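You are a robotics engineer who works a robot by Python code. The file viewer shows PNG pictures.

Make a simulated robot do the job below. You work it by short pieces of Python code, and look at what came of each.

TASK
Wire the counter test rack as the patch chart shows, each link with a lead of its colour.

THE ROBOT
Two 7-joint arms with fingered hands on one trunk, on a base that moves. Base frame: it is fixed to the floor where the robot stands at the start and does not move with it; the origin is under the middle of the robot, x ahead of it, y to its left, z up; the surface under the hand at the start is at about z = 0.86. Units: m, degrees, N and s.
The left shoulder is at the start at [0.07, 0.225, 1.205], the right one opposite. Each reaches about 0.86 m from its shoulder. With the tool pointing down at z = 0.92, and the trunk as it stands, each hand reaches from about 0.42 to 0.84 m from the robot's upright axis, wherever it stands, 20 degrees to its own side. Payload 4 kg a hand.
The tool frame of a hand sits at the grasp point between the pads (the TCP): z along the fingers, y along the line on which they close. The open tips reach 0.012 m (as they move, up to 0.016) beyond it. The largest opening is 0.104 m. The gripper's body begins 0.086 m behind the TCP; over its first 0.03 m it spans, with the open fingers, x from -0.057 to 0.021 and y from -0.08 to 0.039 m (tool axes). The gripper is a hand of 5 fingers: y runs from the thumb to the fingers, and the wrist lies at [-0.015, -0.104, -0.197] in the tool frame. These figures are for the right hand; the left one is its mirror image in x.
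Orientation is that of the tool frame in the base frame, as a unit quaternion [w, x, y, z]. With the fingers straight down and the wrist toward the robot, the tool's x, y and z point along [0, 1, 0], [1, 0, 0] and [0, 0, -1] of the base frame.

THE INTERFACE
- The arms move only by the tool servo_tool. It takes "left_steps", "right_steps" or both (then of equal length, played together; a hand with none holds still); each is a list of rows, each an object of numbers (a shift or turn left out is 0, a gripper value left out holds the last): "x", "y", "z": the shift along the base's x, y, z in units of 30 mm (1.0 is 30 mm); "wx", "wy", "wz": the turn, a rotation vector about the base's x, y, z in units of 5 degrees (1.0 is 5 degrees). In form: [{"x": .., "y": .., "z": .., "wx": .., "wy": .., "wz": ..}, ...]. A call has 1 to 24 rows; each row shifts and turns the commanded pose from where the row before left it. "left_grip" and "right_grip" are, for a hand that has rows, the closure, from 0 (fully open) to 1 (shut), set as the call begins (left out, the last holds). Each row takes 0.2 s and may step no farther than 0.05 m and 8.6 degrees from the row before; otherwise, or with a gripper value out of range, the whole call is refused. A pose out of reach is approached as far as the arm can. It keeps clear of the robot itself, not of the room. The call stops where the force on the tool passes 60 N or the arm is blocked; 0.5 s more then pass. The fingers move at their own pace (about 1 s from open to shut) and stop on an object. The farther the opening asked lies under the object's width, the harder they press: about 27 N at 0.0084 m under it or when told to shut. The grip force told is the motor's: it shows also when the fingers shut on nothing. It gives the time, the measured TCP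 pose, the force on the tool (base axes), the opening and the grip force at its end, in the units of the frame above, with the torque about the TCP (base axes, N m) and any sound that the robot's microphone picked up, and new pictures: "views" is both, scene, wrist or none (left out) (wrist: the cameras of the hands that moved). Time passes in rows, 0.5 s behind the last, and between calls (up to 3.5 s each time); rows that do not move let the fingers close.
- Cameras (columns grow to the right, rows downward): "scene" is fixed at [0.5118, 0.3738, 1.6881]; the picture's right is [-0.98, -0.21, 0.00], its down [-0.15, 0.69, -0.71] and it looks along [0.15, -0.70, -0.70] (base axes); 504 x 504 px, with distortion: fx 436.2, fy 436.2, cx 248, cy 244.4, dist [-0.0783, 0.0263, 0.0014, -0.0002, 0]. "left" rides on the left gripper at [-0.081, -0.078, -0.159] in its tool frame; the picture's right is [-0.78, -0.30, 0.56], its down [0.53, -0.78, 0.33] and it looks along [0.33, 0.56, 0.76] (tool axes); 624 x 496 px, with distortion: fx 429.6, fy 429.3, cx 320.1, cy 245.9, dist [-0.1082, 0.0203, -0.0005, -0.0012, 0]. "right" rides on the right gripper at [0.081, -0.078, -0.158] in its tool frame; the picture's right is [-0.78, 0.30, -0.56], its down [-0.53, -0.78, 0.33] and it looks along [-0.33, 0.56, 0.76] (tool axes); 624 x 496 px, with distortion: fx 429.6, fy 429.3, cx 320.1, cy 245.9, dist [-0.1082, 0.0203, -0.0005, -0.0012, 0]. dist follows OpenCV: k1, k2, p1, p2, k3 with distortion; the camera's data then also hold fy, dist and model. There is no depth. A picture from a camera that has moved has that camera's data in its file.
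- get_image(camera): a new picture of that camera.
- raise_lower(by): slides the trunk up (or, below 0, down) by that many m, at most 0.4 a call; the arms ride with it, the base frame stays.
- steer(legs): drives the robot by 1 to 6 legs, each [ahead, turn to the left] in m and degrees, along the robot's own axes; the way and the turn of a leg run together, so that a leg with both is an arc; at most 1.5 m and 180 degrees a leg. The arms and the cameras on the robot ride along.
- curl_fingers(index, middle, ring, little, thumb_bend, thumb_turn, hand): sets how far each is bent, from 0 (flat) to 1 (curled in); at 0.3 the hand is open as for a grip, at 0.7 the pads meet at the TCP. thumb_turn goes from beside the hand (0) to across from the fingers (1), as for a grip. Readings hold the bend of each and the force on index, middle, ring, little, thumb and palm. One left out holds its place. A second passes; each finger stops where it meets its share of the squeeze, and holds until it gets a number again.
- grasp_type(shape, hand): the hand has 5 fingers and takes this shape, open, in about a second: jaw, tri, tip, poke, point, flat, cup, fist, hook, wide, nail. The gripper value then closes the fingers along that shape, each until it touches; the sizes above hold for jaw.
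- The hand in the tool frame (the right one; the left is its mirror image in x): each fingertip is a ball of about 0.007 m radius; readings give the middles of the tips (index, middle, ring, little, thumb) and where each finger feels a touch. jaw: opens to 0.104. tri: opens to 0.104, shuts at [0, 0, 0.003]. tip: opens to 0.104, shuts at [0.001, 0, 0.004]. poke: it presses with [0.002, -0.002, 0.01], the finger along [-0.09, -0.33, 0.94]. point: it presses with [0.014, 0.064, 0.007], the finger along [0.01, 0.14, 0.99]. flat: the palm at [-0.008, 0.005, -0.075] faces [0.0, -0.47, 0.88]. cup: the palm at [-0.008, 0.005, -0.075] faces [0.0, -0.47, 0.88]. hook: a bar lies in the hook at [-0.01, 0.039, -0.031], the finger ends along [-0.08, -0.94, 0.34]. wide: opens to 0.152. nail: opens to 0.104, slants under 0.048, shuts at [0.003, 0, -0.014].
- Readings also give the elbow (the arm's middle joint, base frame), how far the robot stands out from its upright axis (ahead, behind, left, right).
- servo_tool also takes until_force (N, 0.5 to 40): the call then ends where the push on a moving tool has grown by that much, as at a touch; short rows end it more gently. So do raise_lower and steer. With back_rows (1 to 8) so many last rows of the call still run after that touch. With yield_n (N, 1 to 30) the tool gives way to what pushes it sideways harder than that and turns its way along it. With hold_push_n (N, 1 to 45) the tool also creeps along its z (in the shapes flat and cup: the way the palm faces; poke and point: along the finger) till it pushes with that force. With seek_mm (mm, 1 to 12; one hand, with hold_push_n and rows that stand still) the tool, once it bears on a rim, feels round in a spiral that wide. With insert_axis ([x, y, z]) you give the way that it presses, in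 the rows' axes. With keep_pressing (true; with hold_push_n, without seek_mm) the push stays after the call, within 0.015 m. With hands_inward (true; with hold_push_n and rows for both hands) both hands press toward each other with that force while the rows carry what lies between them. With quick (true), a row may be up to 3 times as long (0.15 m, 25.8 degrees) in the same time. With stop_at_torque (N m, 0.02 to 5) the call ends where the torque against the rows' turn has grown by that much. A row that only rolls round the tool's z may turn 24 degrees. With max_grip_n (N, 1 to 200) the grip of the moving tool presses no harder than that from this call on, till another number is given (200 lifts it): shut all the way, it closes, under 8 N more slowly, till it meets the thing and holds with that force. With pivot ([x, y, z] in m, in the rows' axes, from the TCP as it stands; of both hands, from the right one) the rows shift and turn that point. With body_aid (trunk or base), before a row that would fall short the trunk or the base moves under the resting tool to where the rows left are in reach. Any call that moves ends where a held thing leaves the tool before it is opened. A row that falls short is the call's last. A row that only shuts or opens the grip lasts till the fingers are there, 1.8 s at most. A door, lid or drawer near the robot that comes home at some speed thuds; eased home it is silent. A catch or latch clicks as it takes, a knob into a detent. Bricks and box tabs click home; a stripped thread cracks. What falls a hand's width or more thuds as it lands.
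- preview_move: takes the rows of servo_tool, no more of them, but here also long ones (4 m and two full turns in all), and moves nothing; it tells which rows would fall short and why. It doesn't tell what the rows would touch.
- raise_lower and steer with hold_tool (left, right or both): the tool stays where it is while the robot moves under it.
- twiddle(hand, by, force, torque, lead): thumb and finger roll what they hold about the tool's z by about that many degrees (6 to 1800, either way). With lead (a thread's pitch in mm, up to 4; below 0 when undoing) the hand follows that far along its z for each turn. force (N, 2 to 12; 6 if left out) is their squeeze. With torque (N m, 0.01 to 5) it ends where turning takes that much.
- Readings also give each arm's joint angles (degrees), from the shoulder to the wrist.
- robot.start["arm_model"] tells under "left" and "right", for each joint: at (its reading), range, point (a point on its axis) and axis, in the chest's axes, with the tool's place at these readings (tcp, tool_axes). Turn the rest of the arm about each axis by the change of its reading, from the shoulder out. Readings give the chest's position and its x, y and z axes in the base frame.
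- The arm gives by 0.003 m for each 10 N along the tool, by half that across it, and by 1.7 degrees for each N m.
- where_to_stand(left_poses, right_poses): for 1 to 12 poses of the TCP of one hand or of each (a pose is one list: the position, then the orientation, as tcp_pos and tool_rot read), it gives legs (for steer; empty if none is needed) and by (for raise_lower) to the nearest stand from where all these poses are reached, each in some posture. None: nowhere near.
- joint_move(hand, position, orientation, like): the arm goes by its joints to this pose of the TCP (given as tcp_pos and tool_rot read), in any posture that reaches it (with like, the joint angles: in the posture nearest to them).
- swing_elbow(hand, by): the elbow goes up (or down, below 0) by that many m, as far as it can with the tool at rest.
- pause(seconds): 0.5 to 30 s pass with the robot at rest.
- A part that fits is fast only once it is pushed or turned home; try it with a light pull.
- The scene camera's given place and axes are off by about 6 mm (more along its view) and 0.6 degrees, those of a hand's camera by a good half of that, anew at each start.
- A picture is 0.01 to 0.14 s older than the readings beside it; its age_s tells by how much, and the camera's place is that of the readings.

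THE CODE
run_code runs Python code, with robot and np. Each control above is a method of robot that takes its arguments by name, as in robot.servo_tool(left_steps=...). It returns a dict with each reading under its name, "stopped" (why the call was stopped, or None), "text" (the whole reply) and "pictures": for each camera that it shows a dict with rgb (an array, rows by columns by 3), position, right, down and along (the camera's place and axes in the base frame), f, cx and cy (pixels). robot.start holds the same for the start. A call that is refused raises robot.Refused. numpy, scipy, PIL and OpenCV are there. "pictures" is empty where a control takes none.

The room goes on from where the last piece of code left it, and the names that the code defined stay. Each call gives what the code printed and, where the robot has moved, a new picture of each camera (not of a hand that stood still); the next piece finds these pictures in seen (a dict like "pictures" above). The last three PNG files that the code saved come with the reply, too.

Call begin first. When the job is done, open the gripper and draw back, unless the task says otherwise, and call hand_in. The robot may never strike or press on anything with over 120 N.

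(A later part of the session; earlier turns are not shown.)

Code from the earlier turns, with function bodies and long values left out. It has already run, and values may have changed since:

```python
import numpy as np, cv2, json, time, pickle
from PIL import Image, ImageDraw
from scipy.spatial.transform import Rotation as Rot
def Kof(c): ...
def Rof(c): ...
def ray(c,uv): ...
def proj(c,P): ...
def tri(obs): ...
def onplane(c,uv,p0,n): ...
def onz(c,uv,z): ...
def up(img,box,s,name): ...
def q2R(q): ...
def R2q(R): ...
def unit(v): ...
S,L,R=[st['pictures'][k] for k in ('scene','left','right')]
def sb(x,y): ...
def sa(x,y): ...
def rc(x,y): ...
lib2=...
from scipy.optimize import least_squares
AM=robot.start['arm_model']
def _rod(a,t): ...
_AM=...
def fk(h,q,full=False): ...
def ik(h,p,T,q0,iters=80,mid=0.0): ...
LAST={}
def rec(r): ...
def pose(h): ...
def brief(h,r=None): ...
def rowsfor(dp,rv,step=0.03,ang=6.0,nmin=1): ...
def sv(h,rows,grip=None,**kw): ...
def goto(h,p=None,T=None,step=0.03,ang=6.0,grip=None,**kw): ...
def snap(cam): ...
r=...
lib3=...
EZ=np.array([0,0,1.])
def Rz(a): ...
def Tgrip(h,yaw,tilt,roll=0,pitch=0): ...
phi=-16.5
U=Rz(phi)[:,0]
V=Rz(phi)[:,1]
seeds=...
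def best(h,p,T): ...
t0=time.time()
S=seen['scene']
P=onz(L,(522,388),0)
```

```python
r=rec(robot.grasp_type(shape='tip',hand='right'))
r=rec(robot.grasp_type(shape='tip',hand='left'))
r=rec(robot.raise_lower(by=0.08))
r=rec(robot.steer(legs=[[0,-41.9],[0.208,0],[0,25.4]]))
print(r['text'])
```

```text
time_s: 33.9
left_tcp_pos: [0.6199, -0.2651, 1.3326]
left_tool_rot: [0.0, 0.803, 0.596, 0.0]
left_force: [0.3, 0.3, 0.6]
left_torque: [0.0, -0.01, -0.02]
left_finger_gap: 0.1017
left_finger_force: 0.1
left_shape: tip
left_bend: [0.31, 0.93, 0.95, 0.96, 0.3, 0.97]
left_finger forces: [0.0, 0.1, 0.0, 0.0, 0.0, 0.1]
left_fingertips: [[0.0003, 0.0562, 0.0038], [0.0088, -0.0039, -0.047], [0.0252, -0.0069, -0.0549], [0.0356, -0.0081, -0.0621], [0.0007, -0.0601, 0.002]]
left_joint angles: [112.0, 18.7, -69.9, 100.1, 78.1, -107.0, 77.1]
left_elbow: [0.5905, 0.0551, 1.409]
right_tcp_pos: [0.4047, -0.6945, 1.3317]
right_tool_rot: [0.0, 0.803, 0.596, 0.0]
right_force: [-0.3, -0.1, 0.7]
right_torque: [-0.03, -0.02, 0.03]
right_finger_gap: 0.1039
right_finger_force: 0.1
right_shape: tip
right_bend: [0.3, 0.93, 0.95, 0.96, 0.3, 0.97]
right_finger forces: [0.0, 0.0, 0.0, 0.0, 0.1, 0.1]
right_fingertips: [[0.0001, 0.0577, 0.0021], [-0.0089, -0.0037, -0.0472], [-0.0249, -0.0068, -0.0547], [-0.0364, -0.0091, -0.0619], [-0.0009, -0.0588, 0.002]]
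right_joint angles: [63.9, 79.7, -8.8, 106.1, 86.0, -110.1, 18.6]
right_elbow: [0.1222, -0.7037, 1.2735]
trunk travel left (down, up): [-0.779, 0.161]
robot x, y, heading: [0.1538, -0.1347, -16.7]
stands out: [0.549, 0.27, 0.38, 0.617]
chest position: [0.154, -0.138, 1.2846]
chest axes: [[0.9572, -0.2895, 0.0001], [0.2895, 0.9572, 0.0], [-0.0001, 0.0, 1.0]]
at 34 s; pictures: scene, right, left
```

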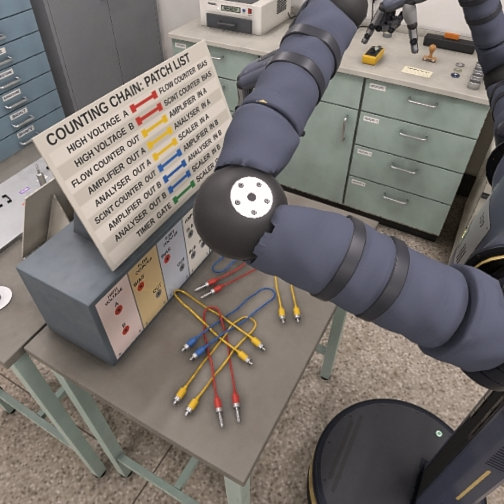

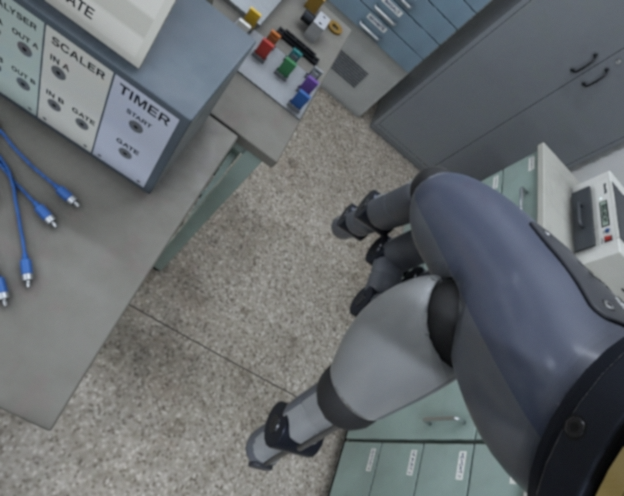

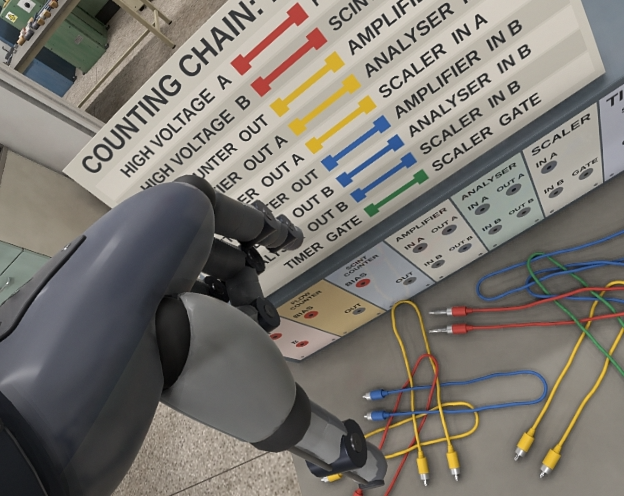

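```python
lib4=r'''
PHI=-16.8; RW=Rz(PHI); U=RW[:,0]; V=RW[:,1]
def W(u,v,z): return RW@np.array([u,v,z])
def toW(p): return np.array(p)@RW
def TG(h,yaw,tilt,roll=0,pitch=0): return Tgrip(h,yaw+PHI,tilt,roll,pitch)
UP=0.848; ZT=0.862
def envdist(P):
    P=np.atleast_2d(P)@RW
    def box(lo,hi,Q): 
        d=np.maximum(np.array(lo)-Q,Q-np.array(hi)); return np.linalg.norm(np.maximum(d,0),axis=1)+np.minimum(d.max(1),0)
    dt=box([0.5,-0.49,0.7],[1.2,0.31,ZT],P)
    dr=box([UP,-0.43,0.8],[1.1,0.24,1.07],P)
    e=unit([0.1,0,0.26]);n=np.array([e[2],0,-e[0]]);Q=P-np.array([UP+0.012,0,1.075])
    dc=box([0,-0.36,0],[0.02,0.165,0.285],np.c_[Q@n,Q[:,1],Q@e])
    return np.c_[dt,dr,dc]
HP=np.array([[0.081,-0.078,-0.158,0.025],[0.05,-0.09,-0.18,0.02],[-0.015,-0.104,-0.197,0.055],[-0.015,-0.06,-0.14,0.045],[-0.015,-0.02,-0.1,0.042],[0.01,0.025,-0.07,0.013],[-0.045,0.02,-0.08,0.013],[-0.04,0.015,-0.045,0.01],[-0.01,0.02,-0.03,0.01],[0,-0.04,-0.06,0.018]])
def clear(h,p,T,q=None):
    H=HP.copy()
    if h=='left': H[:,0]*=-1
    P=p+H[:,:3]@T.T; r=H[:,3]
    if q is not None:
        _,_,pts,_=fk(h,q,True); C=np.array(LAST['chest axes']).T; pts=pts@C.T+np.array(LAST['chest position'])
        fa=np.array([pts[3]*(1-s)+pts[5]*s for s in np.linspace(0,1,5)]); P=np.vstack([P,fa]); r=np.r_[r,[0.07,0.06,0.06,0.06,0.06]]
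    d=envdist(P)-r[:,None]
    return d.min(0)
def tochest(p,T):
    C=np.array(LAST['chest axes']).T; return C.T@(p-np.array(LAST['chest position'])),C.T@T
def prev(h,wps):
    p0,T0=pose(h); rows=[]
    for p,T in wps:
        rows+=rowsfor(p-p0,Rot.from_matrix(T@T0.T).as_rotvec(),0.15,30); p0,T0=p,T
    r=robot.preview_move(**{h+'_steps':rows}); return r['text']
def pathclear(h,wps):
    p0,T0=pose(h); m=np.ones(3)
    for p,T in wps:
        rv=Rot.from_matrix(T@T0.T).as_rotvec()
        for s in np.linspace(0,1,12): m=np.minimum(m,clear(h,p0+(p-p0)*s,Rot.from_rotvec(rv*s).as_matrix()@T0))
        p0,T0=p,T
    return m
def snap(cam):
    r=robot.get_image(camera=cam)
    c=dict(r['pictures'][cam]); c['name']=cam
    if cam!='scene': c['tcp'],c['T']=pose(cam)
    return c
'''
open('lib4.py','w').write(lib4); exec(lib4)
wl=[(W(0.62,0.12,1.10),TG('left',-90,0))]
wr=[(W(0.60,-0.36,1.10),TG('right',90,0))]
print(prev('left',wl),pathclear('left',wl)); print(prev('right',wr),pathclear('right',wr))
```

```text
every row is in reach
left fingertips at the last pose, as now bent (base frame): [[0.683, -0.081, 1.098], [0.628, -0.055, 1.148], [0.629, -0.039, 1.156], [0.632, -0.028, 1.163], [0.572, -0.048, 1.099]] [0.258  0.2065 0.2168]
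every row is in reach
right fingertips at the last pose, as now bent (base frame): [[0.526, -0.534, 1.098], [0.464, -0.525, 1.147], [0.457, -0.54, 1.155], [0.452, -0.549, 1.161], [0.414, -0.501, 1.098]] [0.258  0.2258 0.2364]
at 34 s; pictures: scene
```

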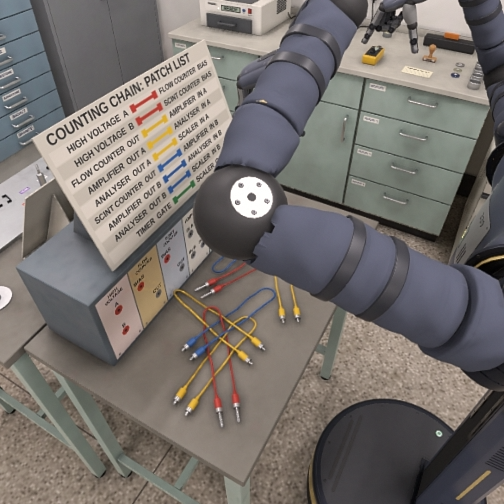

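```python
CAL=[]
goto('left',*wl[0]);brief('left');CAL.append(snap('left'))
goto('right',*wr[0]);brief('right');CAL.append(snap('right'))
print(LAST['left_elbow'],LAST['right_elbow'],LAST['chest position'])
for h in ('left','right'):
    p,T=fk(h,LAST[h+'_joint angles']); pc,Tc=tochest(*pose(h)); print(p-pc,np.degrees(Rot.from_matrix(T@Tc.T).as_rotvec()))
for c in CAL:
    print((c['position']-c['tcp'])@c['T'],c['T'].T@Rof(c))
```

```text
left t 36.6 p [0.6275, -0.0648, 1.1009] F [-0.4, -1.2, -0.1] gap 0.1017 gf 0.1 ff [0.1, 0.0, 0.0, 0.0, 0.1, 0.1] q [91.0, 65.0, -87.6, 139.7, 56.9, -82.3, 76.6]  
right t 39.2 p [0.4706, -0.516, 1.0994] F [0.2, -0.1, 0.4] gap 0.1039 gf 0.1 ff [0.0, 0.0, 0.1, 0.0, 0.1, 0.1] q [39.6, 74.2, -31.9, 142.2, 57.4, -85.8, 58.3]  
[0.5217, 0.2883, 1.2897] [0.1393, -0.6973, 1.2192] [0.1537, -0.138, 1.2845]
[ 0.0008 -0.0002  0.0013] [ 0.0312 -0.0559 -0.0009]
[-0.0005 -0.0007  0.0014] [ 0.0357 -0.0261  0.0237]
[-0.0815 -0.0775 -0.1587] [[-0.7771  0.5321  0.3363]
 [-0.2937 -0.779   0.5539]
 [ 0.5567  0.3317  0.7616]]
[ 0.0813 -0.079  -0.1591] [[-0.7754 -0.5353 -0.335 ]
 [ 0.2958 -0.7765  0.5563]
 [-0.558   0.3323  0.7604]]
at 39 s; pictures: scene, right, left
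```

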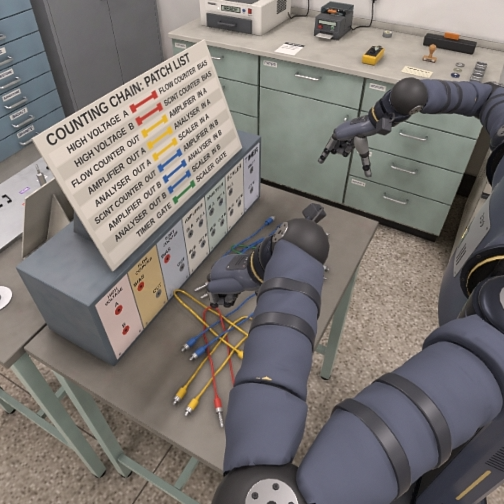

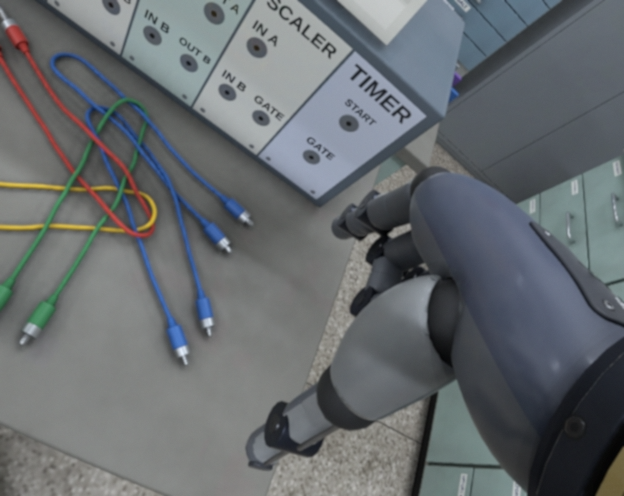

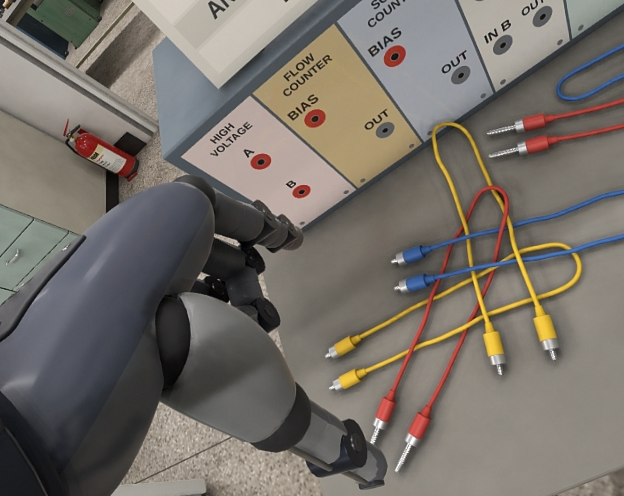

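```python
def tour(h,wps,store):
    for p,T in wps:
        t=prev(h,[(p,T)]); c=pathclear(h,[(p,T)])
        if not t.startswith('every row') or c.min()<0.04: print('skip',toW(p),t[:200],c); continue
        goto(h,p,T); sv(h,[{}]); store.append(snap(h)); print(toW(p),LAST[h+'_joint angles'],toW(LAST[h+'_elbow']),c)
tour('left',[(W(0.68,0.0,1.08),TG('left',-90,0)),(W(0.70,-0.08,1.08),TG('left',-75,10,-15)),(W(0.70,0.0,1.05),TG('left',-45,20,0)),(W(0.70,0.02,1.0),TG('left',-15,30,20)),(W(0.74,0.08,1.0),TG('left',0,35,40)),(W(0.72,0.16,1.02),TG('left',0,30,10)),(W(0.70,0.2,1.02),TG('left',-40,30,0)),(W(0.72,0.22,1.05),TG('left',-90,20,0))],CAL)
def sheet(cs,name,cols=3,s=0.62):
    ims=[cv2.resize(np.asarray(c['rgb'] if isinstance(c,dict) else c,dtype=np.uint8),None,fx=s,fy=s,interpolation=cv2.INTER_AREA) for c in cs]
    while len(ims)%cols: ims.append(ims[0]*0)
    Image.fromarray(np.vstack([np.hstack(ims[i:i+cols]) for i in range(0,len(ims),cols)])).save(name)
sheet(CAL[2:],'a.png')
```

```text
[ 0.68 -0.    1.08] [88.4, 37.4, -89.8, 122.5, 51.6, -87.0, 86.0] [0.5332 0.322  1.2778] [0.238  0.1433 0.1538]
[ 0.7  -0.08  1.08] [84.8, 21.3, -93.3, 120.3, 31.4, -100.0, 112.8] [0.5691 0.2393 1.2518] [0.2381 0.1364 0.1466]
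[ 0.7  -0.    1.05] [75.2, 31.1, -84.5, 120.6, 37.5, -106.2, 132.5] [0.5419 0.2931 1.2065] [0.2028 0.1357 0.1459]
[0.7  0.02 1.  ] [60.5, 34.8, -75.4, 119.1, 36.0, -104.3, 162.6] [0.5044 0.3123 1.1537] [0.1407 0.1349 0.1452]
[0.74 0.08 1.  ] [47.9, 44.0, -57.6, 116.0, 39.1, -90.3, 169.9] [0.4478 0.3539 1.1261] [0.129  0.1234 0.1369]
[0.72 0.16 1.02] [56.0, 44.8, -65.3, 118.0, 31.0, -113.9, 157.5] [0.4667 0.3556 1.1529] [0.1276 0.1239 0.1375]
[0.7  0.2  1.02] [53.6, 70.4, -70.2, 129.7, 25.7, -75.8, 125.3] [0.3639 0.4423 1.2109] [0.1639 0.1392 0.151 ]
[0.72 0.22 1.05] [67.8, 76.8, -74.3, 110.6, 75.0, -45.2, 43.7] [0.3468 0.4547 1.252 ] [0.1675 0.0981 0.1285]
at 56 s; pictures: scene, left, a.png
```

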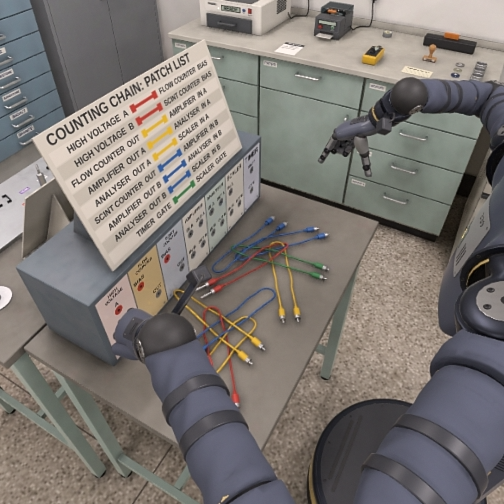

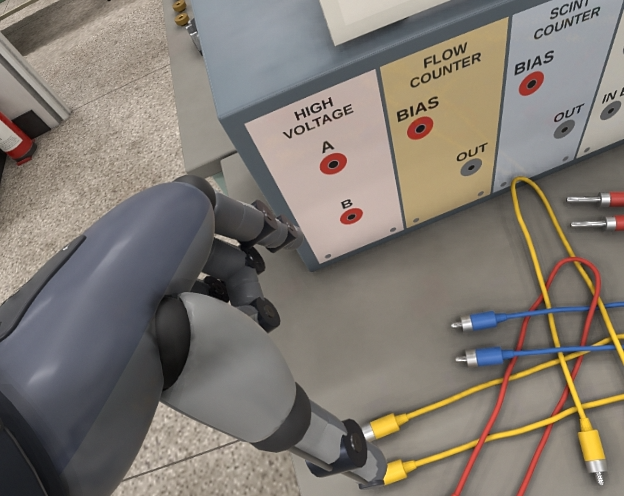

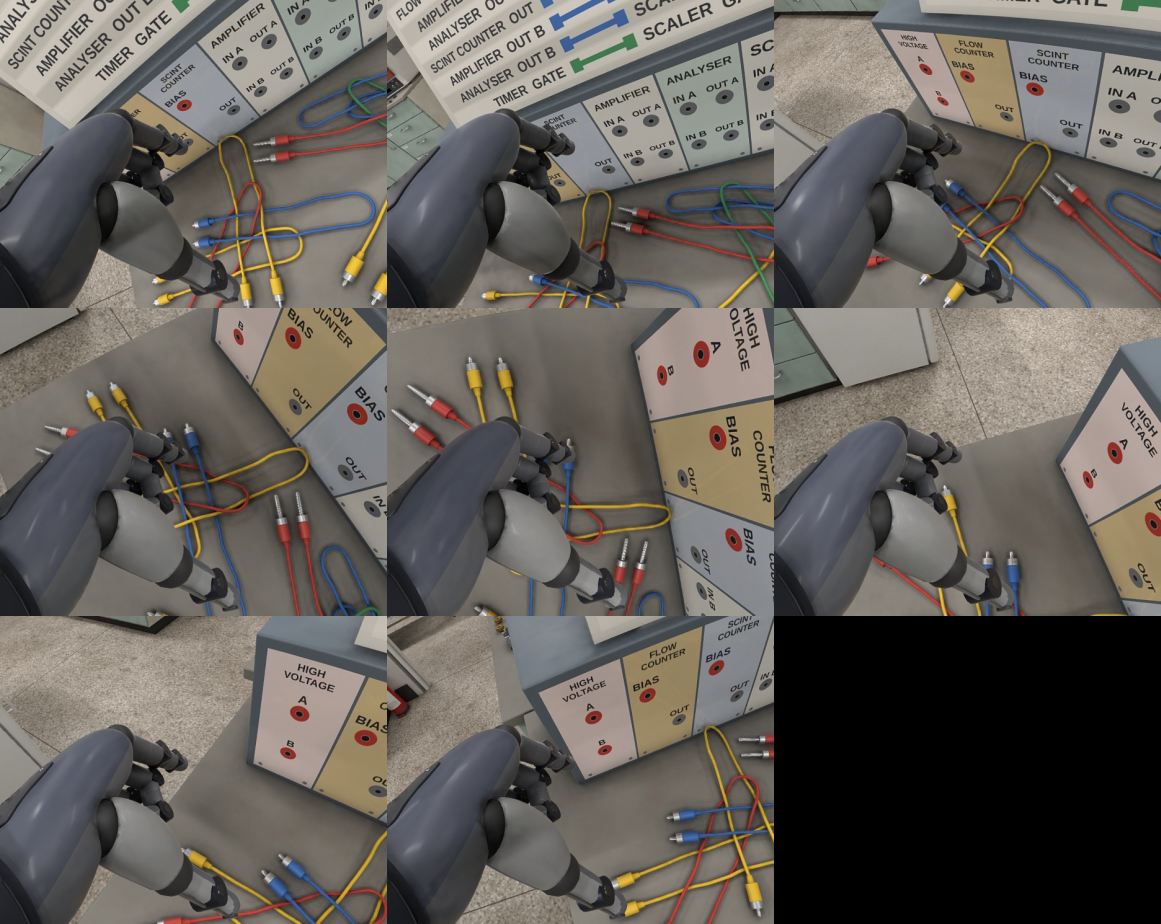

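```python
goto('left',W(0.62,0.25,1.08),TG('left',-90,10))
r=rec(robot.raise_lower(by=0.07)); print(r['chest position'],r['stopped'])
n0=len(CAL)
tour('right',[(W(0.68,-0.30,1.08),TG('right',90,0)),(W(0.70,-0.16,1.08),TG('right',75,10,-15)),(W(0.70,-0.24,1.05),TG('right',45,20,0)),(W(0.70,-0.22,1.0),TG('right',15,30,20)),(W(0.75,-0.28,1.0),TG('right',0,35,40)),(W(0.74,-0.36,1.0),TG('right',0,30,10)),(W(0.70,-0.40,1.02),TG('right',40,30,0)),(W(0.72,-0.42,1.05),TG('right',90,20,0))],CAL)
sheet(CAL[n0:],'a.png')
pickle.dump(CAL,open('cal.pkl','wb'))
```

```text
[0.1544, -0.1374, 1.3536] None
[ 0.68 -0.3   1.08] [40.0, 51.9, -46.6, 125.8, 35.4, -85.7, 55.7] [ 0.4056 -0.5598  1.198 ] [0.238  0.1433 0.1538]
[ 0.7  -0.16  1.08] [39.7, 27.0, -59.9, 123.4, -0.3, -97.2, 78.4] [ 0.458  -0.4458  1.1279] [0.2377 0.1364 0.1466]
[ 0.7  -0.24  1.05] [29.5, 29.6, -44.6, 121.8, 4.6, -103.5, 96.9] [ 0.4156 -0.4627  1.1043] [0.2028 0.1347 0.1456]
[ 0.7  -0.22  1.  ] [19.1, 17.8, -35.6, 115.0, -1.8, -104.1, 124.3] [ 0.3755 -0.3997  1.0637] [0.1407 0.1353 0.1457]
[ 0.75 -0.28  1.  ] [16.2, 17.1, -16.2, 108.9, 11.1, -94.0, 131.8] [ 0.3661 -0.4033  1.0552] [0.129  0.1134 0.1269]
[ 0.74 -0.36  1.  ] [21.1, 25.7, -28.1, 107.8, -4.7, -104.1, 125.2] [ 0.3845 -0.4425  1.0776] [0.1294 0.113  0.1262]
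[ 0.7  -0.4   1.02] [6.3, 54.1, -23.9, 122.1, 12.4, -71.2, 103.9] [ 0.2974 -0.5748  1.1593] [0.1452 0.1197 0.1325]
[ 0.72 -0.42  1.05] [25.0, 68.7, -33.0, 104.4, 69.3, -47.7, 32.0] [ 0.3266 -0.6177  1.2449] [0.1669 0.0985 0.131 ]
at 75 s; pictures: scene, right, left, a.png
```

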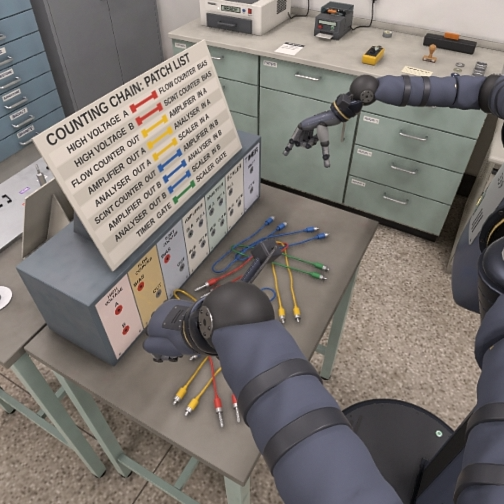

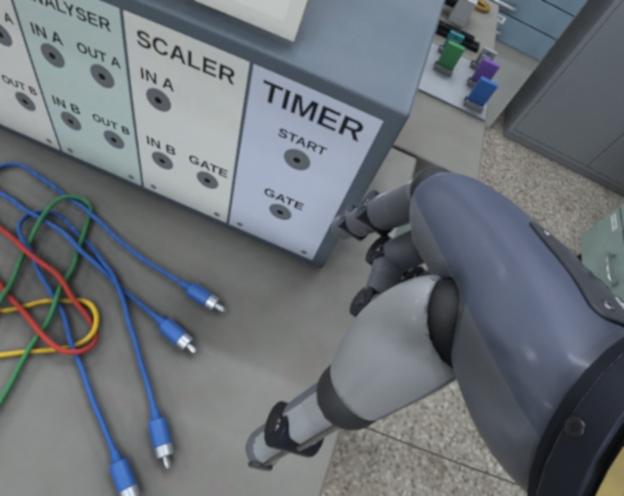

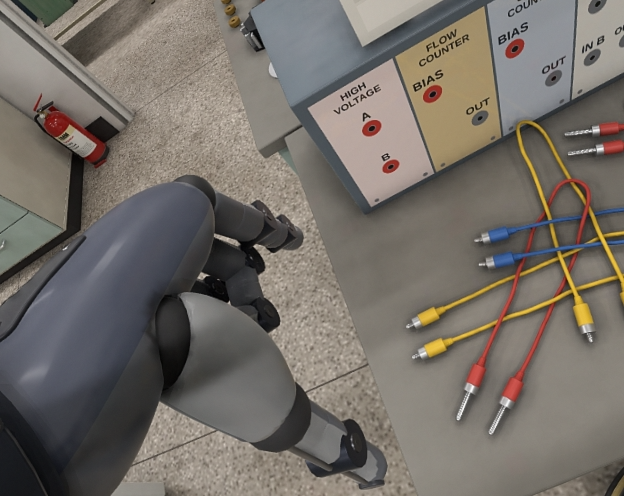

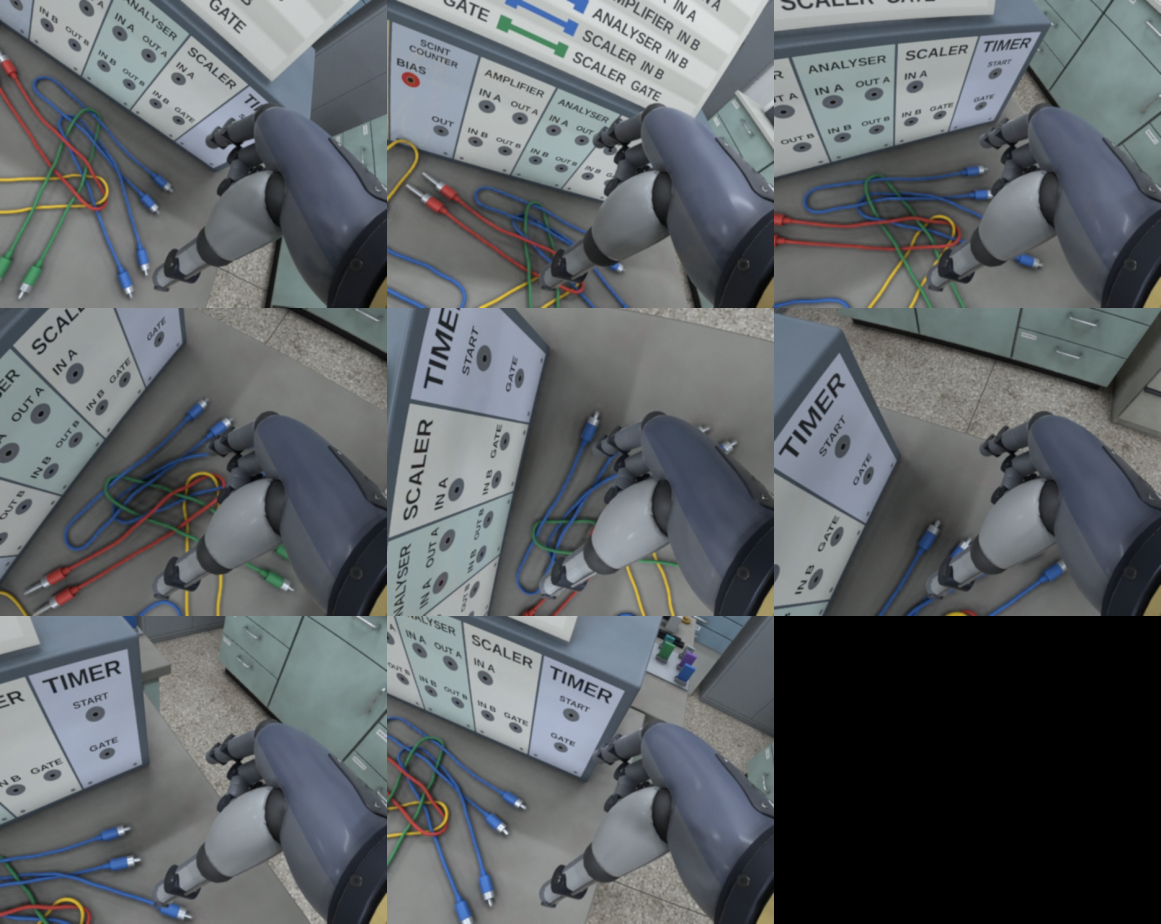

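```python
lib5=r'''
def rectify(c,o,a,b,na,nb,res):
    """image with columns along a, rows along b, centre o"""
    ii,jj=np.meshgrid((np.arange(na)-(na-1)/2)*res,(np.arange(nb)-(nb-1)/2)*res)
    P=np.array(o)+ii[...,None]*a+jj[...,None]*b
    Q=(P.reshape(-1,3)-np.array(c['position']))@Rof(c)
    z=np.maximum(Q[:,2],1e-3);x=Q[:,0]/z;y=Q[:,1]/z;r2=x*x+y*y;k1,k2,p1,p2,_=c['dist']
    f=1+k1*r2+k2*r2*r2
    uu=(x*f+2*p1*x*y+p2*(r2+2*x*x))*c['f']+c['cx'];vv=(y*f+p1*(r2+2*y*y)+2*p2*x*y)*c['fy']+c['cy']
    uu[(Q[:,2]<0.01)|(r2>2)]=-100
    return cv2.remap(np.asarray(c['rgb'],np.uint8),uu.reshape(nb,na).astype(np.float32),vv.reshape(nb,na).astype(np.float32),cv2.INTER_CUBIC)
def sheet(cs,name,cols=3,s=0.62):
    ims=[cv2.resize(np.asarray(c['rgb'] if isinstance(c,dict) else c,dtype=np.uint8),None,fx=s,fy=s,interpolation=cv2.INTER_AREA if s<1 else cv2.INTER_CUBIC) for c in cs]
    while len(ims)%cols: ims.append(ims[0]*0)
    Image.fromarray(np.vstack([np.hstack(ims[i:i+cols]) for i in range(0,len(ims),cols)])).save(name)
'''
open('lib5.py','w').write(lib5); exec(lib5)
S0=dict(HVA=(0.8659,-0.074,1.0),HVB=(0.8642,-0.0725,0.93),FBIAS=(0.8444,-0.138,1.0),FOUT=(0.838,-0.182,0.93),SBIAS=(0.8186,-0.2241,1.0),SOUT=(0.812,-0.27,0.93),AINA=(0.7994,-0.3242,1),AINB=(0.8014,-0.3213,0.93),AOUTA=(0.7858,-0.3654,1),AOUTB=(0.7865,-0.3648,.93),NINA=(0.772,-0.4103,1),NINB=(0.7731,-0.4102,.93),NOUTA=(0.7587,-0.4519,1),NOUTB=(0.7584,-0.4515,.93),CINA=(0.7449,-0.4964,1),CINB=(0.7446,-0.4962,.93),CGATE=(0.7321,-0.5376,.93))
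for k,v in S0.items(): print(k,toW(v),end='; ')
ims=[rectify(CAL[i],W(0.855,-0.1,0.965),-V,-EZ,1100,230,0.0006) for i in (0,2,3,11,12)]
sheet(ims,'a.png',1,1)
```

```text
HVA [0.8503 0.1794 1.    ]; HVB [0.8483 0.1804 0.93  ]; FBIAS [0.8482 0.1119 1.    ]; FOUT [0.8548 0.068  0.93  ]; SBIAS [0.8484 0.0221 1.    ]; SOUT [ 0.8554 -0.0238  0.93  ]; AINA [ 0.859  -0.0793  1.    ]; AINB [ 0.8601 -0.076   0.93  ]; AOUTA [ 0.8579 -0.1227  1.    ]; AOUTB [ 0.8584 -0.1219  0.93  ]; NINA [ 0.8576 -0.1697  1.    ]; NINB [ 0.8587 -0.1692  0.93  ]; NOUTA [ 0.8569 -0.2133  1.    ]; NOUTB [ 0.8565 -0.213   0.93  ]; CINA [ 0.8566 -0.2599  1.    ]; CINB [ 0.8562 -0.2598  0.93  ]; CGATE [ 0.8562 -0.3031  0.93  ];
at 75 s; pictures: a.png
```

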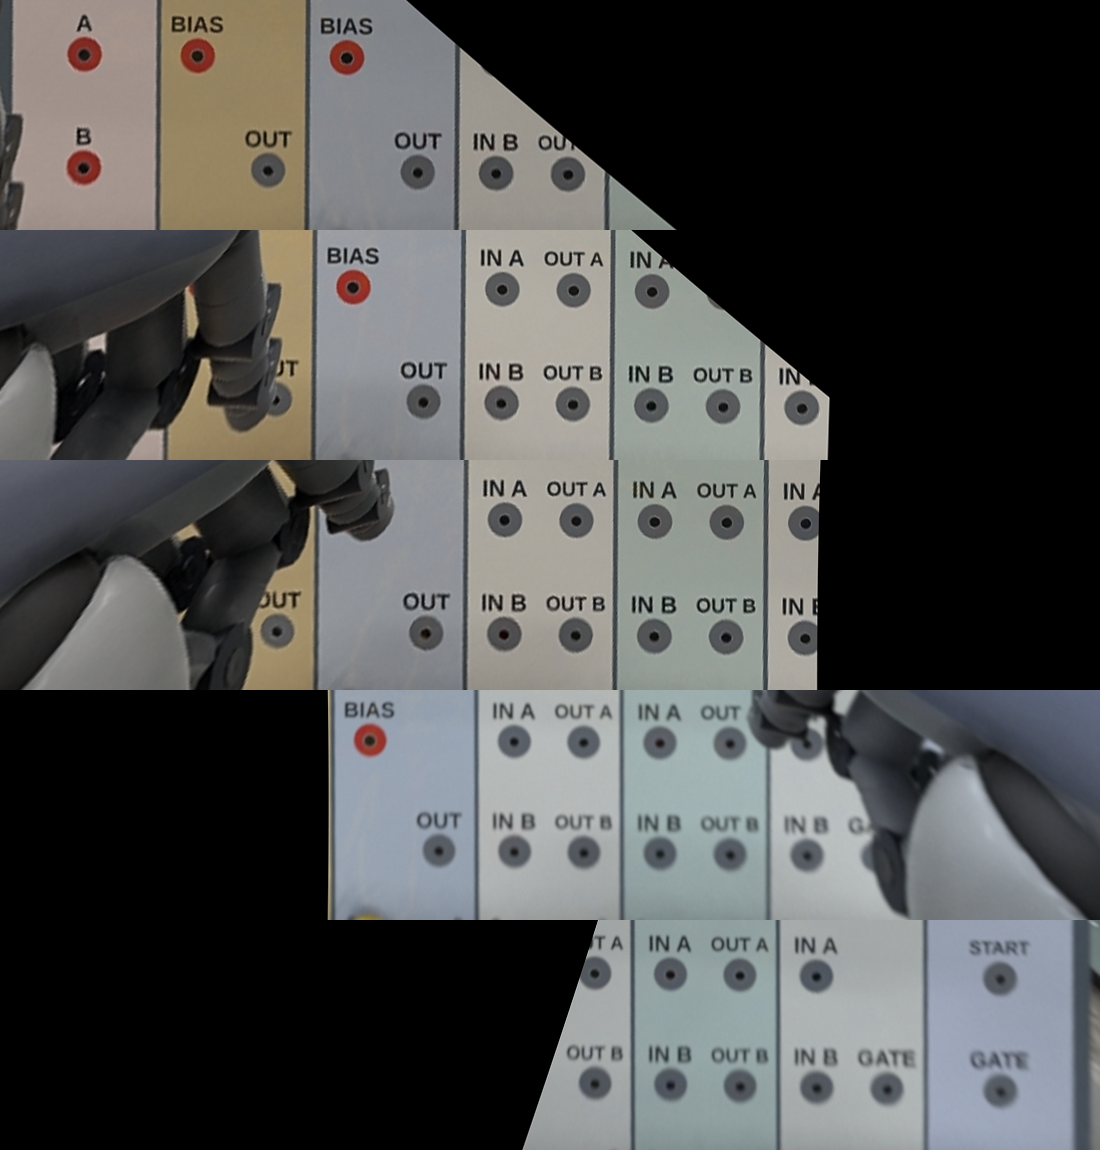

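```python
lib6=r'''
def _disc(n,res,r):
    y,x=np.mgrid[:n,:n]-(n-1)/2; return np.clip((r-np.hypot(x,y)*res)/res+0.5,0,1)
def finddisc(c,P,search=0.014,res=0.0004):
    n=int((0.013+search)/res)*2+1
    im=rectify(c,P,-V,-EZ,n,n,res)
    g=im[...,1].astype(np.float32); m=65
    t=(1-0.5*_disc(m,res,0.0102)-0.3*_disc(m,res,0.003)).astype(np.float32); t=cv2.GaussianBlur(t,(0,0),1.5)
    mask=(_disc(m,res,0.0128)>0.5).astype(np.float32)
    sc=cv2.matchTemplate(g,t,cv2.TM_CCOEFF_NORMED,mask=mask); sc[~np.isfinite(sc)]=0; sc[sc>1.001]=0
    j,i=np.unravel_index(sc.argmax(),sc.shape)
    if not(0<i<sc.shape[1]-1 and 0<j<sc.shape[0]-1): return None,0
    if (im[j:j+m,i:i+m].sum(2)==0).any(): return None,0
    di=(sc[j,i-1]-sc[j,i+1])/(2*(sc[j,i-1]-2*sc[j,i]+sc[j,i+1]));dj=(sc[j-1,i]-sc[j+1,i])/(2*(sc[j-1,i]-2*sc[j,i]+sc[j+1,i]))
    c0=(sc.shape[0]-1)/2
    return P-V*(i+di-c0)*res-EZ*(j+dj-c0)*res,float(sc[j,i])
'''
open('lib6.py','w').write(lib6); exec(lib6)
SV=dict(HVA=(0.179,1),HVB=(0.179,0),FBIAS=(0.111,1),FOUT=(0.068,0),SBIAS=(0.021,1),SOUT=(-0.022,0),AINA=(-0.072,1),AINB=(-0.072,0),AOUTA=(-0.115,1),AOUTB=(-0.115,0),NINA=(-0.163,1),NINB=(-0.163,0),NOUTA=(-0.206,1),NOUTB=(-0.206,0),CINA=(-0.254,1),CINB=(-0.254,0),CGATE=(-0.297,0),TSTART=(-0.365,1),TGATE=(-0.365,0))
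SK={k:W(0.853,v,0.998 if r else 0.930) for k,(v,r) in SV.items()}
names=list(SK)
def detect(cams,SK,search,thr=0.88):
    obs=[]
    for i,c in enumerate(cams):
        for k in names:
            uv=proj(c,SK[k])[0]
            if not(8<uv[0]<616 and 8<uv[1]<488) or (SK[k]-c['position'])@c['along']<0.05: continue
            P,s=finddisc(c,SK[k],search)
            if s>thr: obs.append((i,k,proj(c,P)[0],s))
    return obs
obs=detect(CAL,SK,0.014); print(len(obs),np.bincount([o[0] for o in obs]))
def corr(c,x):
    d=dict(c); R0=Rof(c); R1=R0@Rot.from_rotvec(x[:3]).as_matrix()
    d['position']=np.array(c['position'])+R0@x[3:6]; d['right'],d['down'],d['along']=R1.T
    return d
def resid(x,obs):
    cs=[corr(c,x[:6] if c['name']=='left' else x[6:12]) for c in CAL]
    P=x[12:].reshape(-1,3)
    r=[proj(cs[i],P[names.index(k)])[0]-uv for i,k,uv,s in obs]
    return np.r_[np.ravel(r),x[:3]/0.02,x[3:6]/0.01,x[6:9]/0.02,x[9:12]/0.01]
x0=np.r_[np.zeros(12),np.ravel([SK[k] for k in names])]
sol=least_squares(resid,x0,args=(obs,),loss='soft_l1',f_scale=0.7,x_scale=0.001)
x=sol.x; rr=sol.fun[:-12].reshape(-1,2)
print('rms',np.sqrt((rr**2).mean()),np.degrees(x[:3]),x[3:6],np.degrees(x[6:9]),x[9:12])
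for i in range(len(CAL)):
    m=[j for j,o in enumerate(obs) if o[0]==i]; print(i,CAL[i]['name'],len(m),rr[m].mean(0).round(2),rr[m].std(0).round(2))
for k,P in zip(names,x[12:].reshape(-1,3)): print(k,toW(P),sum(o[1]==k for o in obs))
```

```text
117 [ 7  7  9 10  9  5  7  3  3  6  8 11 10  7  5  3  3  4]
rms 0.5945145057290337 [ 0.4474  0.3766 -0.4801] [ 0.0013 -0.0001 -0.0031] [-0.0324 -0.178  -0.0477] [ 0.0024  0.0015 -0.0096]
0 left 7 [0.56 0.35] [0.19 0.41]
1 right 7 [ 0.22 -0.05] [0.21 0.33]
2 left 9 [-0.24 -0.86] [0.22 0.46]
3 left 10 [ 0.4  -0.24] [0.43 0.3 ]
4 left 9 [-0.53  0.22] [0.26 0.26]
5 left 5 [-0.37  0.4 ] [0.21 0.23]
6 left 7 [0.83 0.39] [0.32 0.28]
7 left 3 [-0.74 -0.31] [0.35 0.14]
8 left 3 [ 0.55 -0.88] [0.09 0.19]
9 left 6 [-0.42  0.35] [0.19 0.33]
10 right 8 [-0.09 -0.36] [0.18 0.18]
11 right 11 [-0.07  0.42] [0.32 0.2 ]
12 right 10 [ 0.09 -0.12] [0.17 0.16]
13 right 7 [-0.32  1.01] [0.17 0.23]
14 right 5 [ 1.29 -0.55] [0.16 0.21]
15 right 3 [-0.46  0.07] [0.21 0.09]
16 right 3 [ 0.08 -2.22] [0.05 0.17]
17 right 4 [-0.31  0.04] [0.03 0.13]
HVA [0.864  0.1778 0.9944] 6
HVB [0.864  0.1776 0.9251] 7
FBIAS [0.8635 0.1077 0.9948] 6
FOUT [0.8634 0.0634 0.9254] 7
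SBIAS [0.8632 0.0155 0.9951] 7
SOUT [ 0.8629 -0.0286  0.9252] 8
AINA [ 0.8606 -0.0767  0.9965] 4
AINB [ 0.8629 -0.0766  0.9244] 6
AOUTA [ 0.8601 -0.1202  0.9964] 3
AOUTB [ 0.8625 -0.1208  0.9243] 6
NINA [ 0.8629 -0.1691  0.9935] 5
NINB [ 0.8622 -0.1691  0.9239] 7
NOUTA [ 0.8626 -0.2136  0.9936] 5
NOUTB [ 0.8616 -0.2133  0.9241] 7
CINA [ 0.859  -0.2612  0.9971] 6
CINB [ 0.8593 -0.2611  0.9266] 6
CGATE [ 0.8582 -0.3048  0.9271] 8
TSTART [ 0.8577 -0.3748  0.9966] 6
TGATE [ 0.8573 -0.3747  0.9273] 7
at 75 s; pictures: none, as the robot has not moved
```

```python
def corr(c,x,fs=0):
    d=dict(c); R0=Rof(c); R1=R0@Rot.from_rotvec(x[:3]).as_matrix()
    d['position']=np.array(c['position'])+R0@x[3:6]; d['right'],d['down'],d['along']=R1.T
    d['f']=c['f']*(1+fs); d['fy']=c['fy']*(1+fs)
    return d
SK1={k:P for k,P in zip(names,x[12:].reshape(-1,3))}
C1=[corr(c,x[:6] if c['name']=='left' else x[6:12]) for c in CAL]
obs=detect(C1,SK1,0.006); print(len(obs))
byv={i:[o for o in obs if o[0]==i] for i in range(len(CAL))}
def pts(y):
    u0,ph,zl,zu=y[:4]; return {k:W(u0+ph*(v+0.1),v,zu if SV[k][1] else zl) for k,v in zip(names,y[4:])}
def resid2(z,sf,sp,sa):
    P=pts(z[14:37]); e=z[37:].reshape(-1,6); r=[]
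    for i,c in enumerate(CAL):
        L_=c['name']=='left'
        cc=corr(c,(z[:6] if L_ else z[6:12])+e[i],z[12] if L_ else z[13])
        r.append((proj(cc,[P[o[1]] for o in byv[i]])-np.array([o[2] for o in byv[i]])).ravel()/0.15)
    return np.r_[np.concatenate(r),z[:3]/0.007,z[3:6]/[.004,.004,.008],z[6:9]/0.007,z[9:12]/[.004,.004,.008],z[12:14]/sf,(e[:,:3]/sa).ravel(),(e[:,3:]/sp).ravel()]
z0=np.r_[x[:12],0,0,0.862,0.01,0.925,0.995,[toW(SK1[k])[1] for k in names],np.zeros(6*len(CAL))]
for sf in (1e-5,0.01):
    sol=least_squares(resid2,z0,args=(sf,0.0004,0.001),x_scale=0.001,max_nfev=15); z=sol.x
    print('cost',sol.cost,'rms',np.sqrt((sol.fun[:2*len(obs)]**2).mean())*0.15)
    print(np.degrees(z[:3]),z[3:6],np.degrees(z[6:9]),z[9:12],z[12:14]); print(z[14:18],z[18:37]); e=z[37:].reshape(-1,6); print('e',np.degrees(e[:,:3].std(0)),e[:,3:].std(0))
    cov=np.linalg.inv(sol.jac.T@sol.jac); print('sd',np.sqrt(np.diag(cov))[:18])
    if sf<1e-4: zA=z.copy()
    else: zB=z.copy()
```

```text
131
cost 49.08653298810357 rms 0.050209032793797716
[ 0.2314  0.3233 -0.1003] [ 0.0015 -0.0019 -0.0031] [ 0.0656 -0.2078 -0.1064] [ 0.0021  0.0021 -0.0086] [-0. -0.]
[0.8613 0.0103 0.9252 0.9952] [ 0.1773  0.1773  0.1073  0.0633  0.0152 -0.0287 -0.0767 -0.0768 -0.1206 -0.1206 -0.1687 -0.1687 -0.2126 -0.2126 -0.2606 -0.2606 -0.3045 -0.3746 -0.3746]
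e [0.0423 0.032  0.0395] [0.0003 0.0004 0.0003]
sd [0.0007 0.0007 0.0008 0.0004 0.0003 0.0007 0.0007 0.0007 0.0008 0.0004 0.0003 0.0007 0.     0.     0.0004 0.0009 0.0006 0.0006]
cost 48.8873131286404 rms 0.0500578454377316
[ 0.2307  0.3124 -0.1016] [ 0.0016 -0.002  -0.0028] [ 0.067  -0.2055 -0.1047] [ 0.0021  0.0021 -0.0086] [-0.001 -0.   ]
[0.8613 0.0103 0.9252 0.9952] [ 0.1774  0.1773  0.1073  0.0633  0.0152 -0.0287 -0.0768 -0.0768 -0.1206 -0.1207 -0.1687 -0.1687 -0.2126 -0.2126 -0.2607 -0.2606 -0.3045 -0.3746 -0.3746]
e [0.0426 0.0313 0.0399] [0.0003 0.0004 0.0003]
sd [0.0007 0.0008 0.0008 0.0004 0.0003 0.0008 0.0007 0.0008 0.0008 0.0004 0.0003 0.0008 0.0016 0.0017 0.0004 0.0009 0.0006 0.0006]
at 75 s; pictures: none, as the robot has not moved
```

```python
SK=pts(zA[14:37])
XC={'left':zA[:6].copy(),'right':zA[6:12].copy()}
PHI=-17.39; RW=Rz(PHI); U=RW[:,0]; V=RW[:,1]
for k in names: print(k,toW(SK[k]),end='; ')
UP=float(np.mean([toW(SK[k])[0] for k in names])); print('UP',UP)
# scene camera
S=dict(robot.start['pictures']['scene'])
so=[]
for k in names:
    P,s=finddisc(S,SK[k],0.014)
    if s>0.8: so.append((k,proj(S,P)[0],s))
print(len(so))
def rs(x):
    cc=corr(S,x); return np.r_[((proj(cc,[SK[o[0]] for o in so])-np.array([o[1] for o in so]))/0.15).ravel(),x[:3]/0.01,x[3:]/[.006,.006,.015]]
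ss=least_squares(rs,np.zeros(6),x_scale=0.001,loss='soft_l1'); XC['scene']=ss.x; print(ss.x,np.sqrt((ss.fun[:-6]**2).mean())*.15)
lib7=r'''
def snap(cam):
    r=robot.get_image(camera=cam)
    c=dict(r['pictures'][cam]); c['name']=cam
    if cam!='scene': c['tcp'],c['T']=pose(cam)
    return corr(c,XC[cam])
def fix(cam):
    c=dict(seen[cam]); c['name']=cam
    if cam!='scene': c['tcp'],c['T']=pose(cam)
    return corr(c,XC[cam])
def top(c,uc,vc,hu,hv,res,z=0.866,grid=0.05,name=None):
    na=int(2*hv/res);nb=int(2*hu/res)
    im=Image.fromarray(rectify(c,W(uc,vc,z),-V,-U,na,nb,res)); d=ImageDraw.Draw(im)
    if grid:
        for v in np.arange(np.ceil((vc-hv)/grid),np.floor((vc+hv)/grid)+1)*grid:
            x=(vc-v)/res+(na-1)/2; d.line([(x,0),(x,8)],fill=(255,255,255)); d.text((x+2,8),'%.2f'%v,fill=(255,255,255))
            for u in np.arange(np.ceil((uc-hu)/grid),np.floor((uc+hu)/grid)+1)*grid:
                y=(uc-u)/res+(nb-1)/2; d.line([(x-2,y),(x+2,y)],fill=(255,255,255)); d.line([(x,y-2),(x,y+2)],fill=(255,255,255))
        for u in np.arange(np.ceil((uc-hu)/grid),np.floor((uc+hu)/grid)+1)*grid:
            y=(uc-u)/res+(nb-1)/2; d.text((2,y-5),'%.2f'%u,fill=(255,255,255))
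    if name: im.save(name)
    return np.array(im)
'''
open('lib7.py','w').write(lib7); exec(lib7)
e=zA[37:].reshape(-1,6)
C1=[corr(c,XC[c['name']]+e[i]) for i,c in enumerate(CAL)]
pickle.dump(dict(SK=SK,XC=XC,PHI=PHI,UP=UP),open('calib.pkl','wb'))
Sc=corr(S,XC['scene'])
top(Sc,0.69,-0.08,0.2,0.42,0.0007,name='a.png')
top(C1[0],0.72,0.07,0.15,0.17,0.00035,name='b.png')
top(C1[10],0.70,-0.23,0.16,0.18,0.00035,name='c.png')
```

```text
HVA [0.8623 0.1862 0.9952]; HVB [0.8623 0.1862 0.9252]; FBIAS [0.8623 0.1162 0.9952]; FOUT [0.8623 0.0722 0.9252]; SBIAS [0.8623 0.0241 0.9952]; SOUT [ 0.8623 -0.0198  0.9252]; AINA [ 0.8623 -0.0679  0.9952]; AINB [ 0.8623 -0.0679  0.9252]; AOUTA [ 0.8623 -0.1117  0.9952]; AOUTB [ 0.8623 -0.1118  0.9252]; NINA [ 0.8623 -0.1598  0.9952]; NINB [ 0.8623 -0.1598  0.9252]; NOUTA [ 0.8623 -0.2037  0.9952]; NOUTB [ 0.8623 -0.2037  0.9252]; CINA [ 0.8622 -0.2518  0.9952]; CINB [ 0.8622 -0.2517  0.9252]; CGATE [ 0.8622 -0.2956  0.9252]; TSTART [ 0.8622 -0.3657  0.9952]; TGATE [ 0.8622 -0.3657  0.9252]; UP 0.8622526009646345
19
[ 0.0054  0.0005  0.0071 -0.0048  0.0038 -0.0089] 0.0391534674262415
at 75 s; pictures: a.png, b.png, c.png
```

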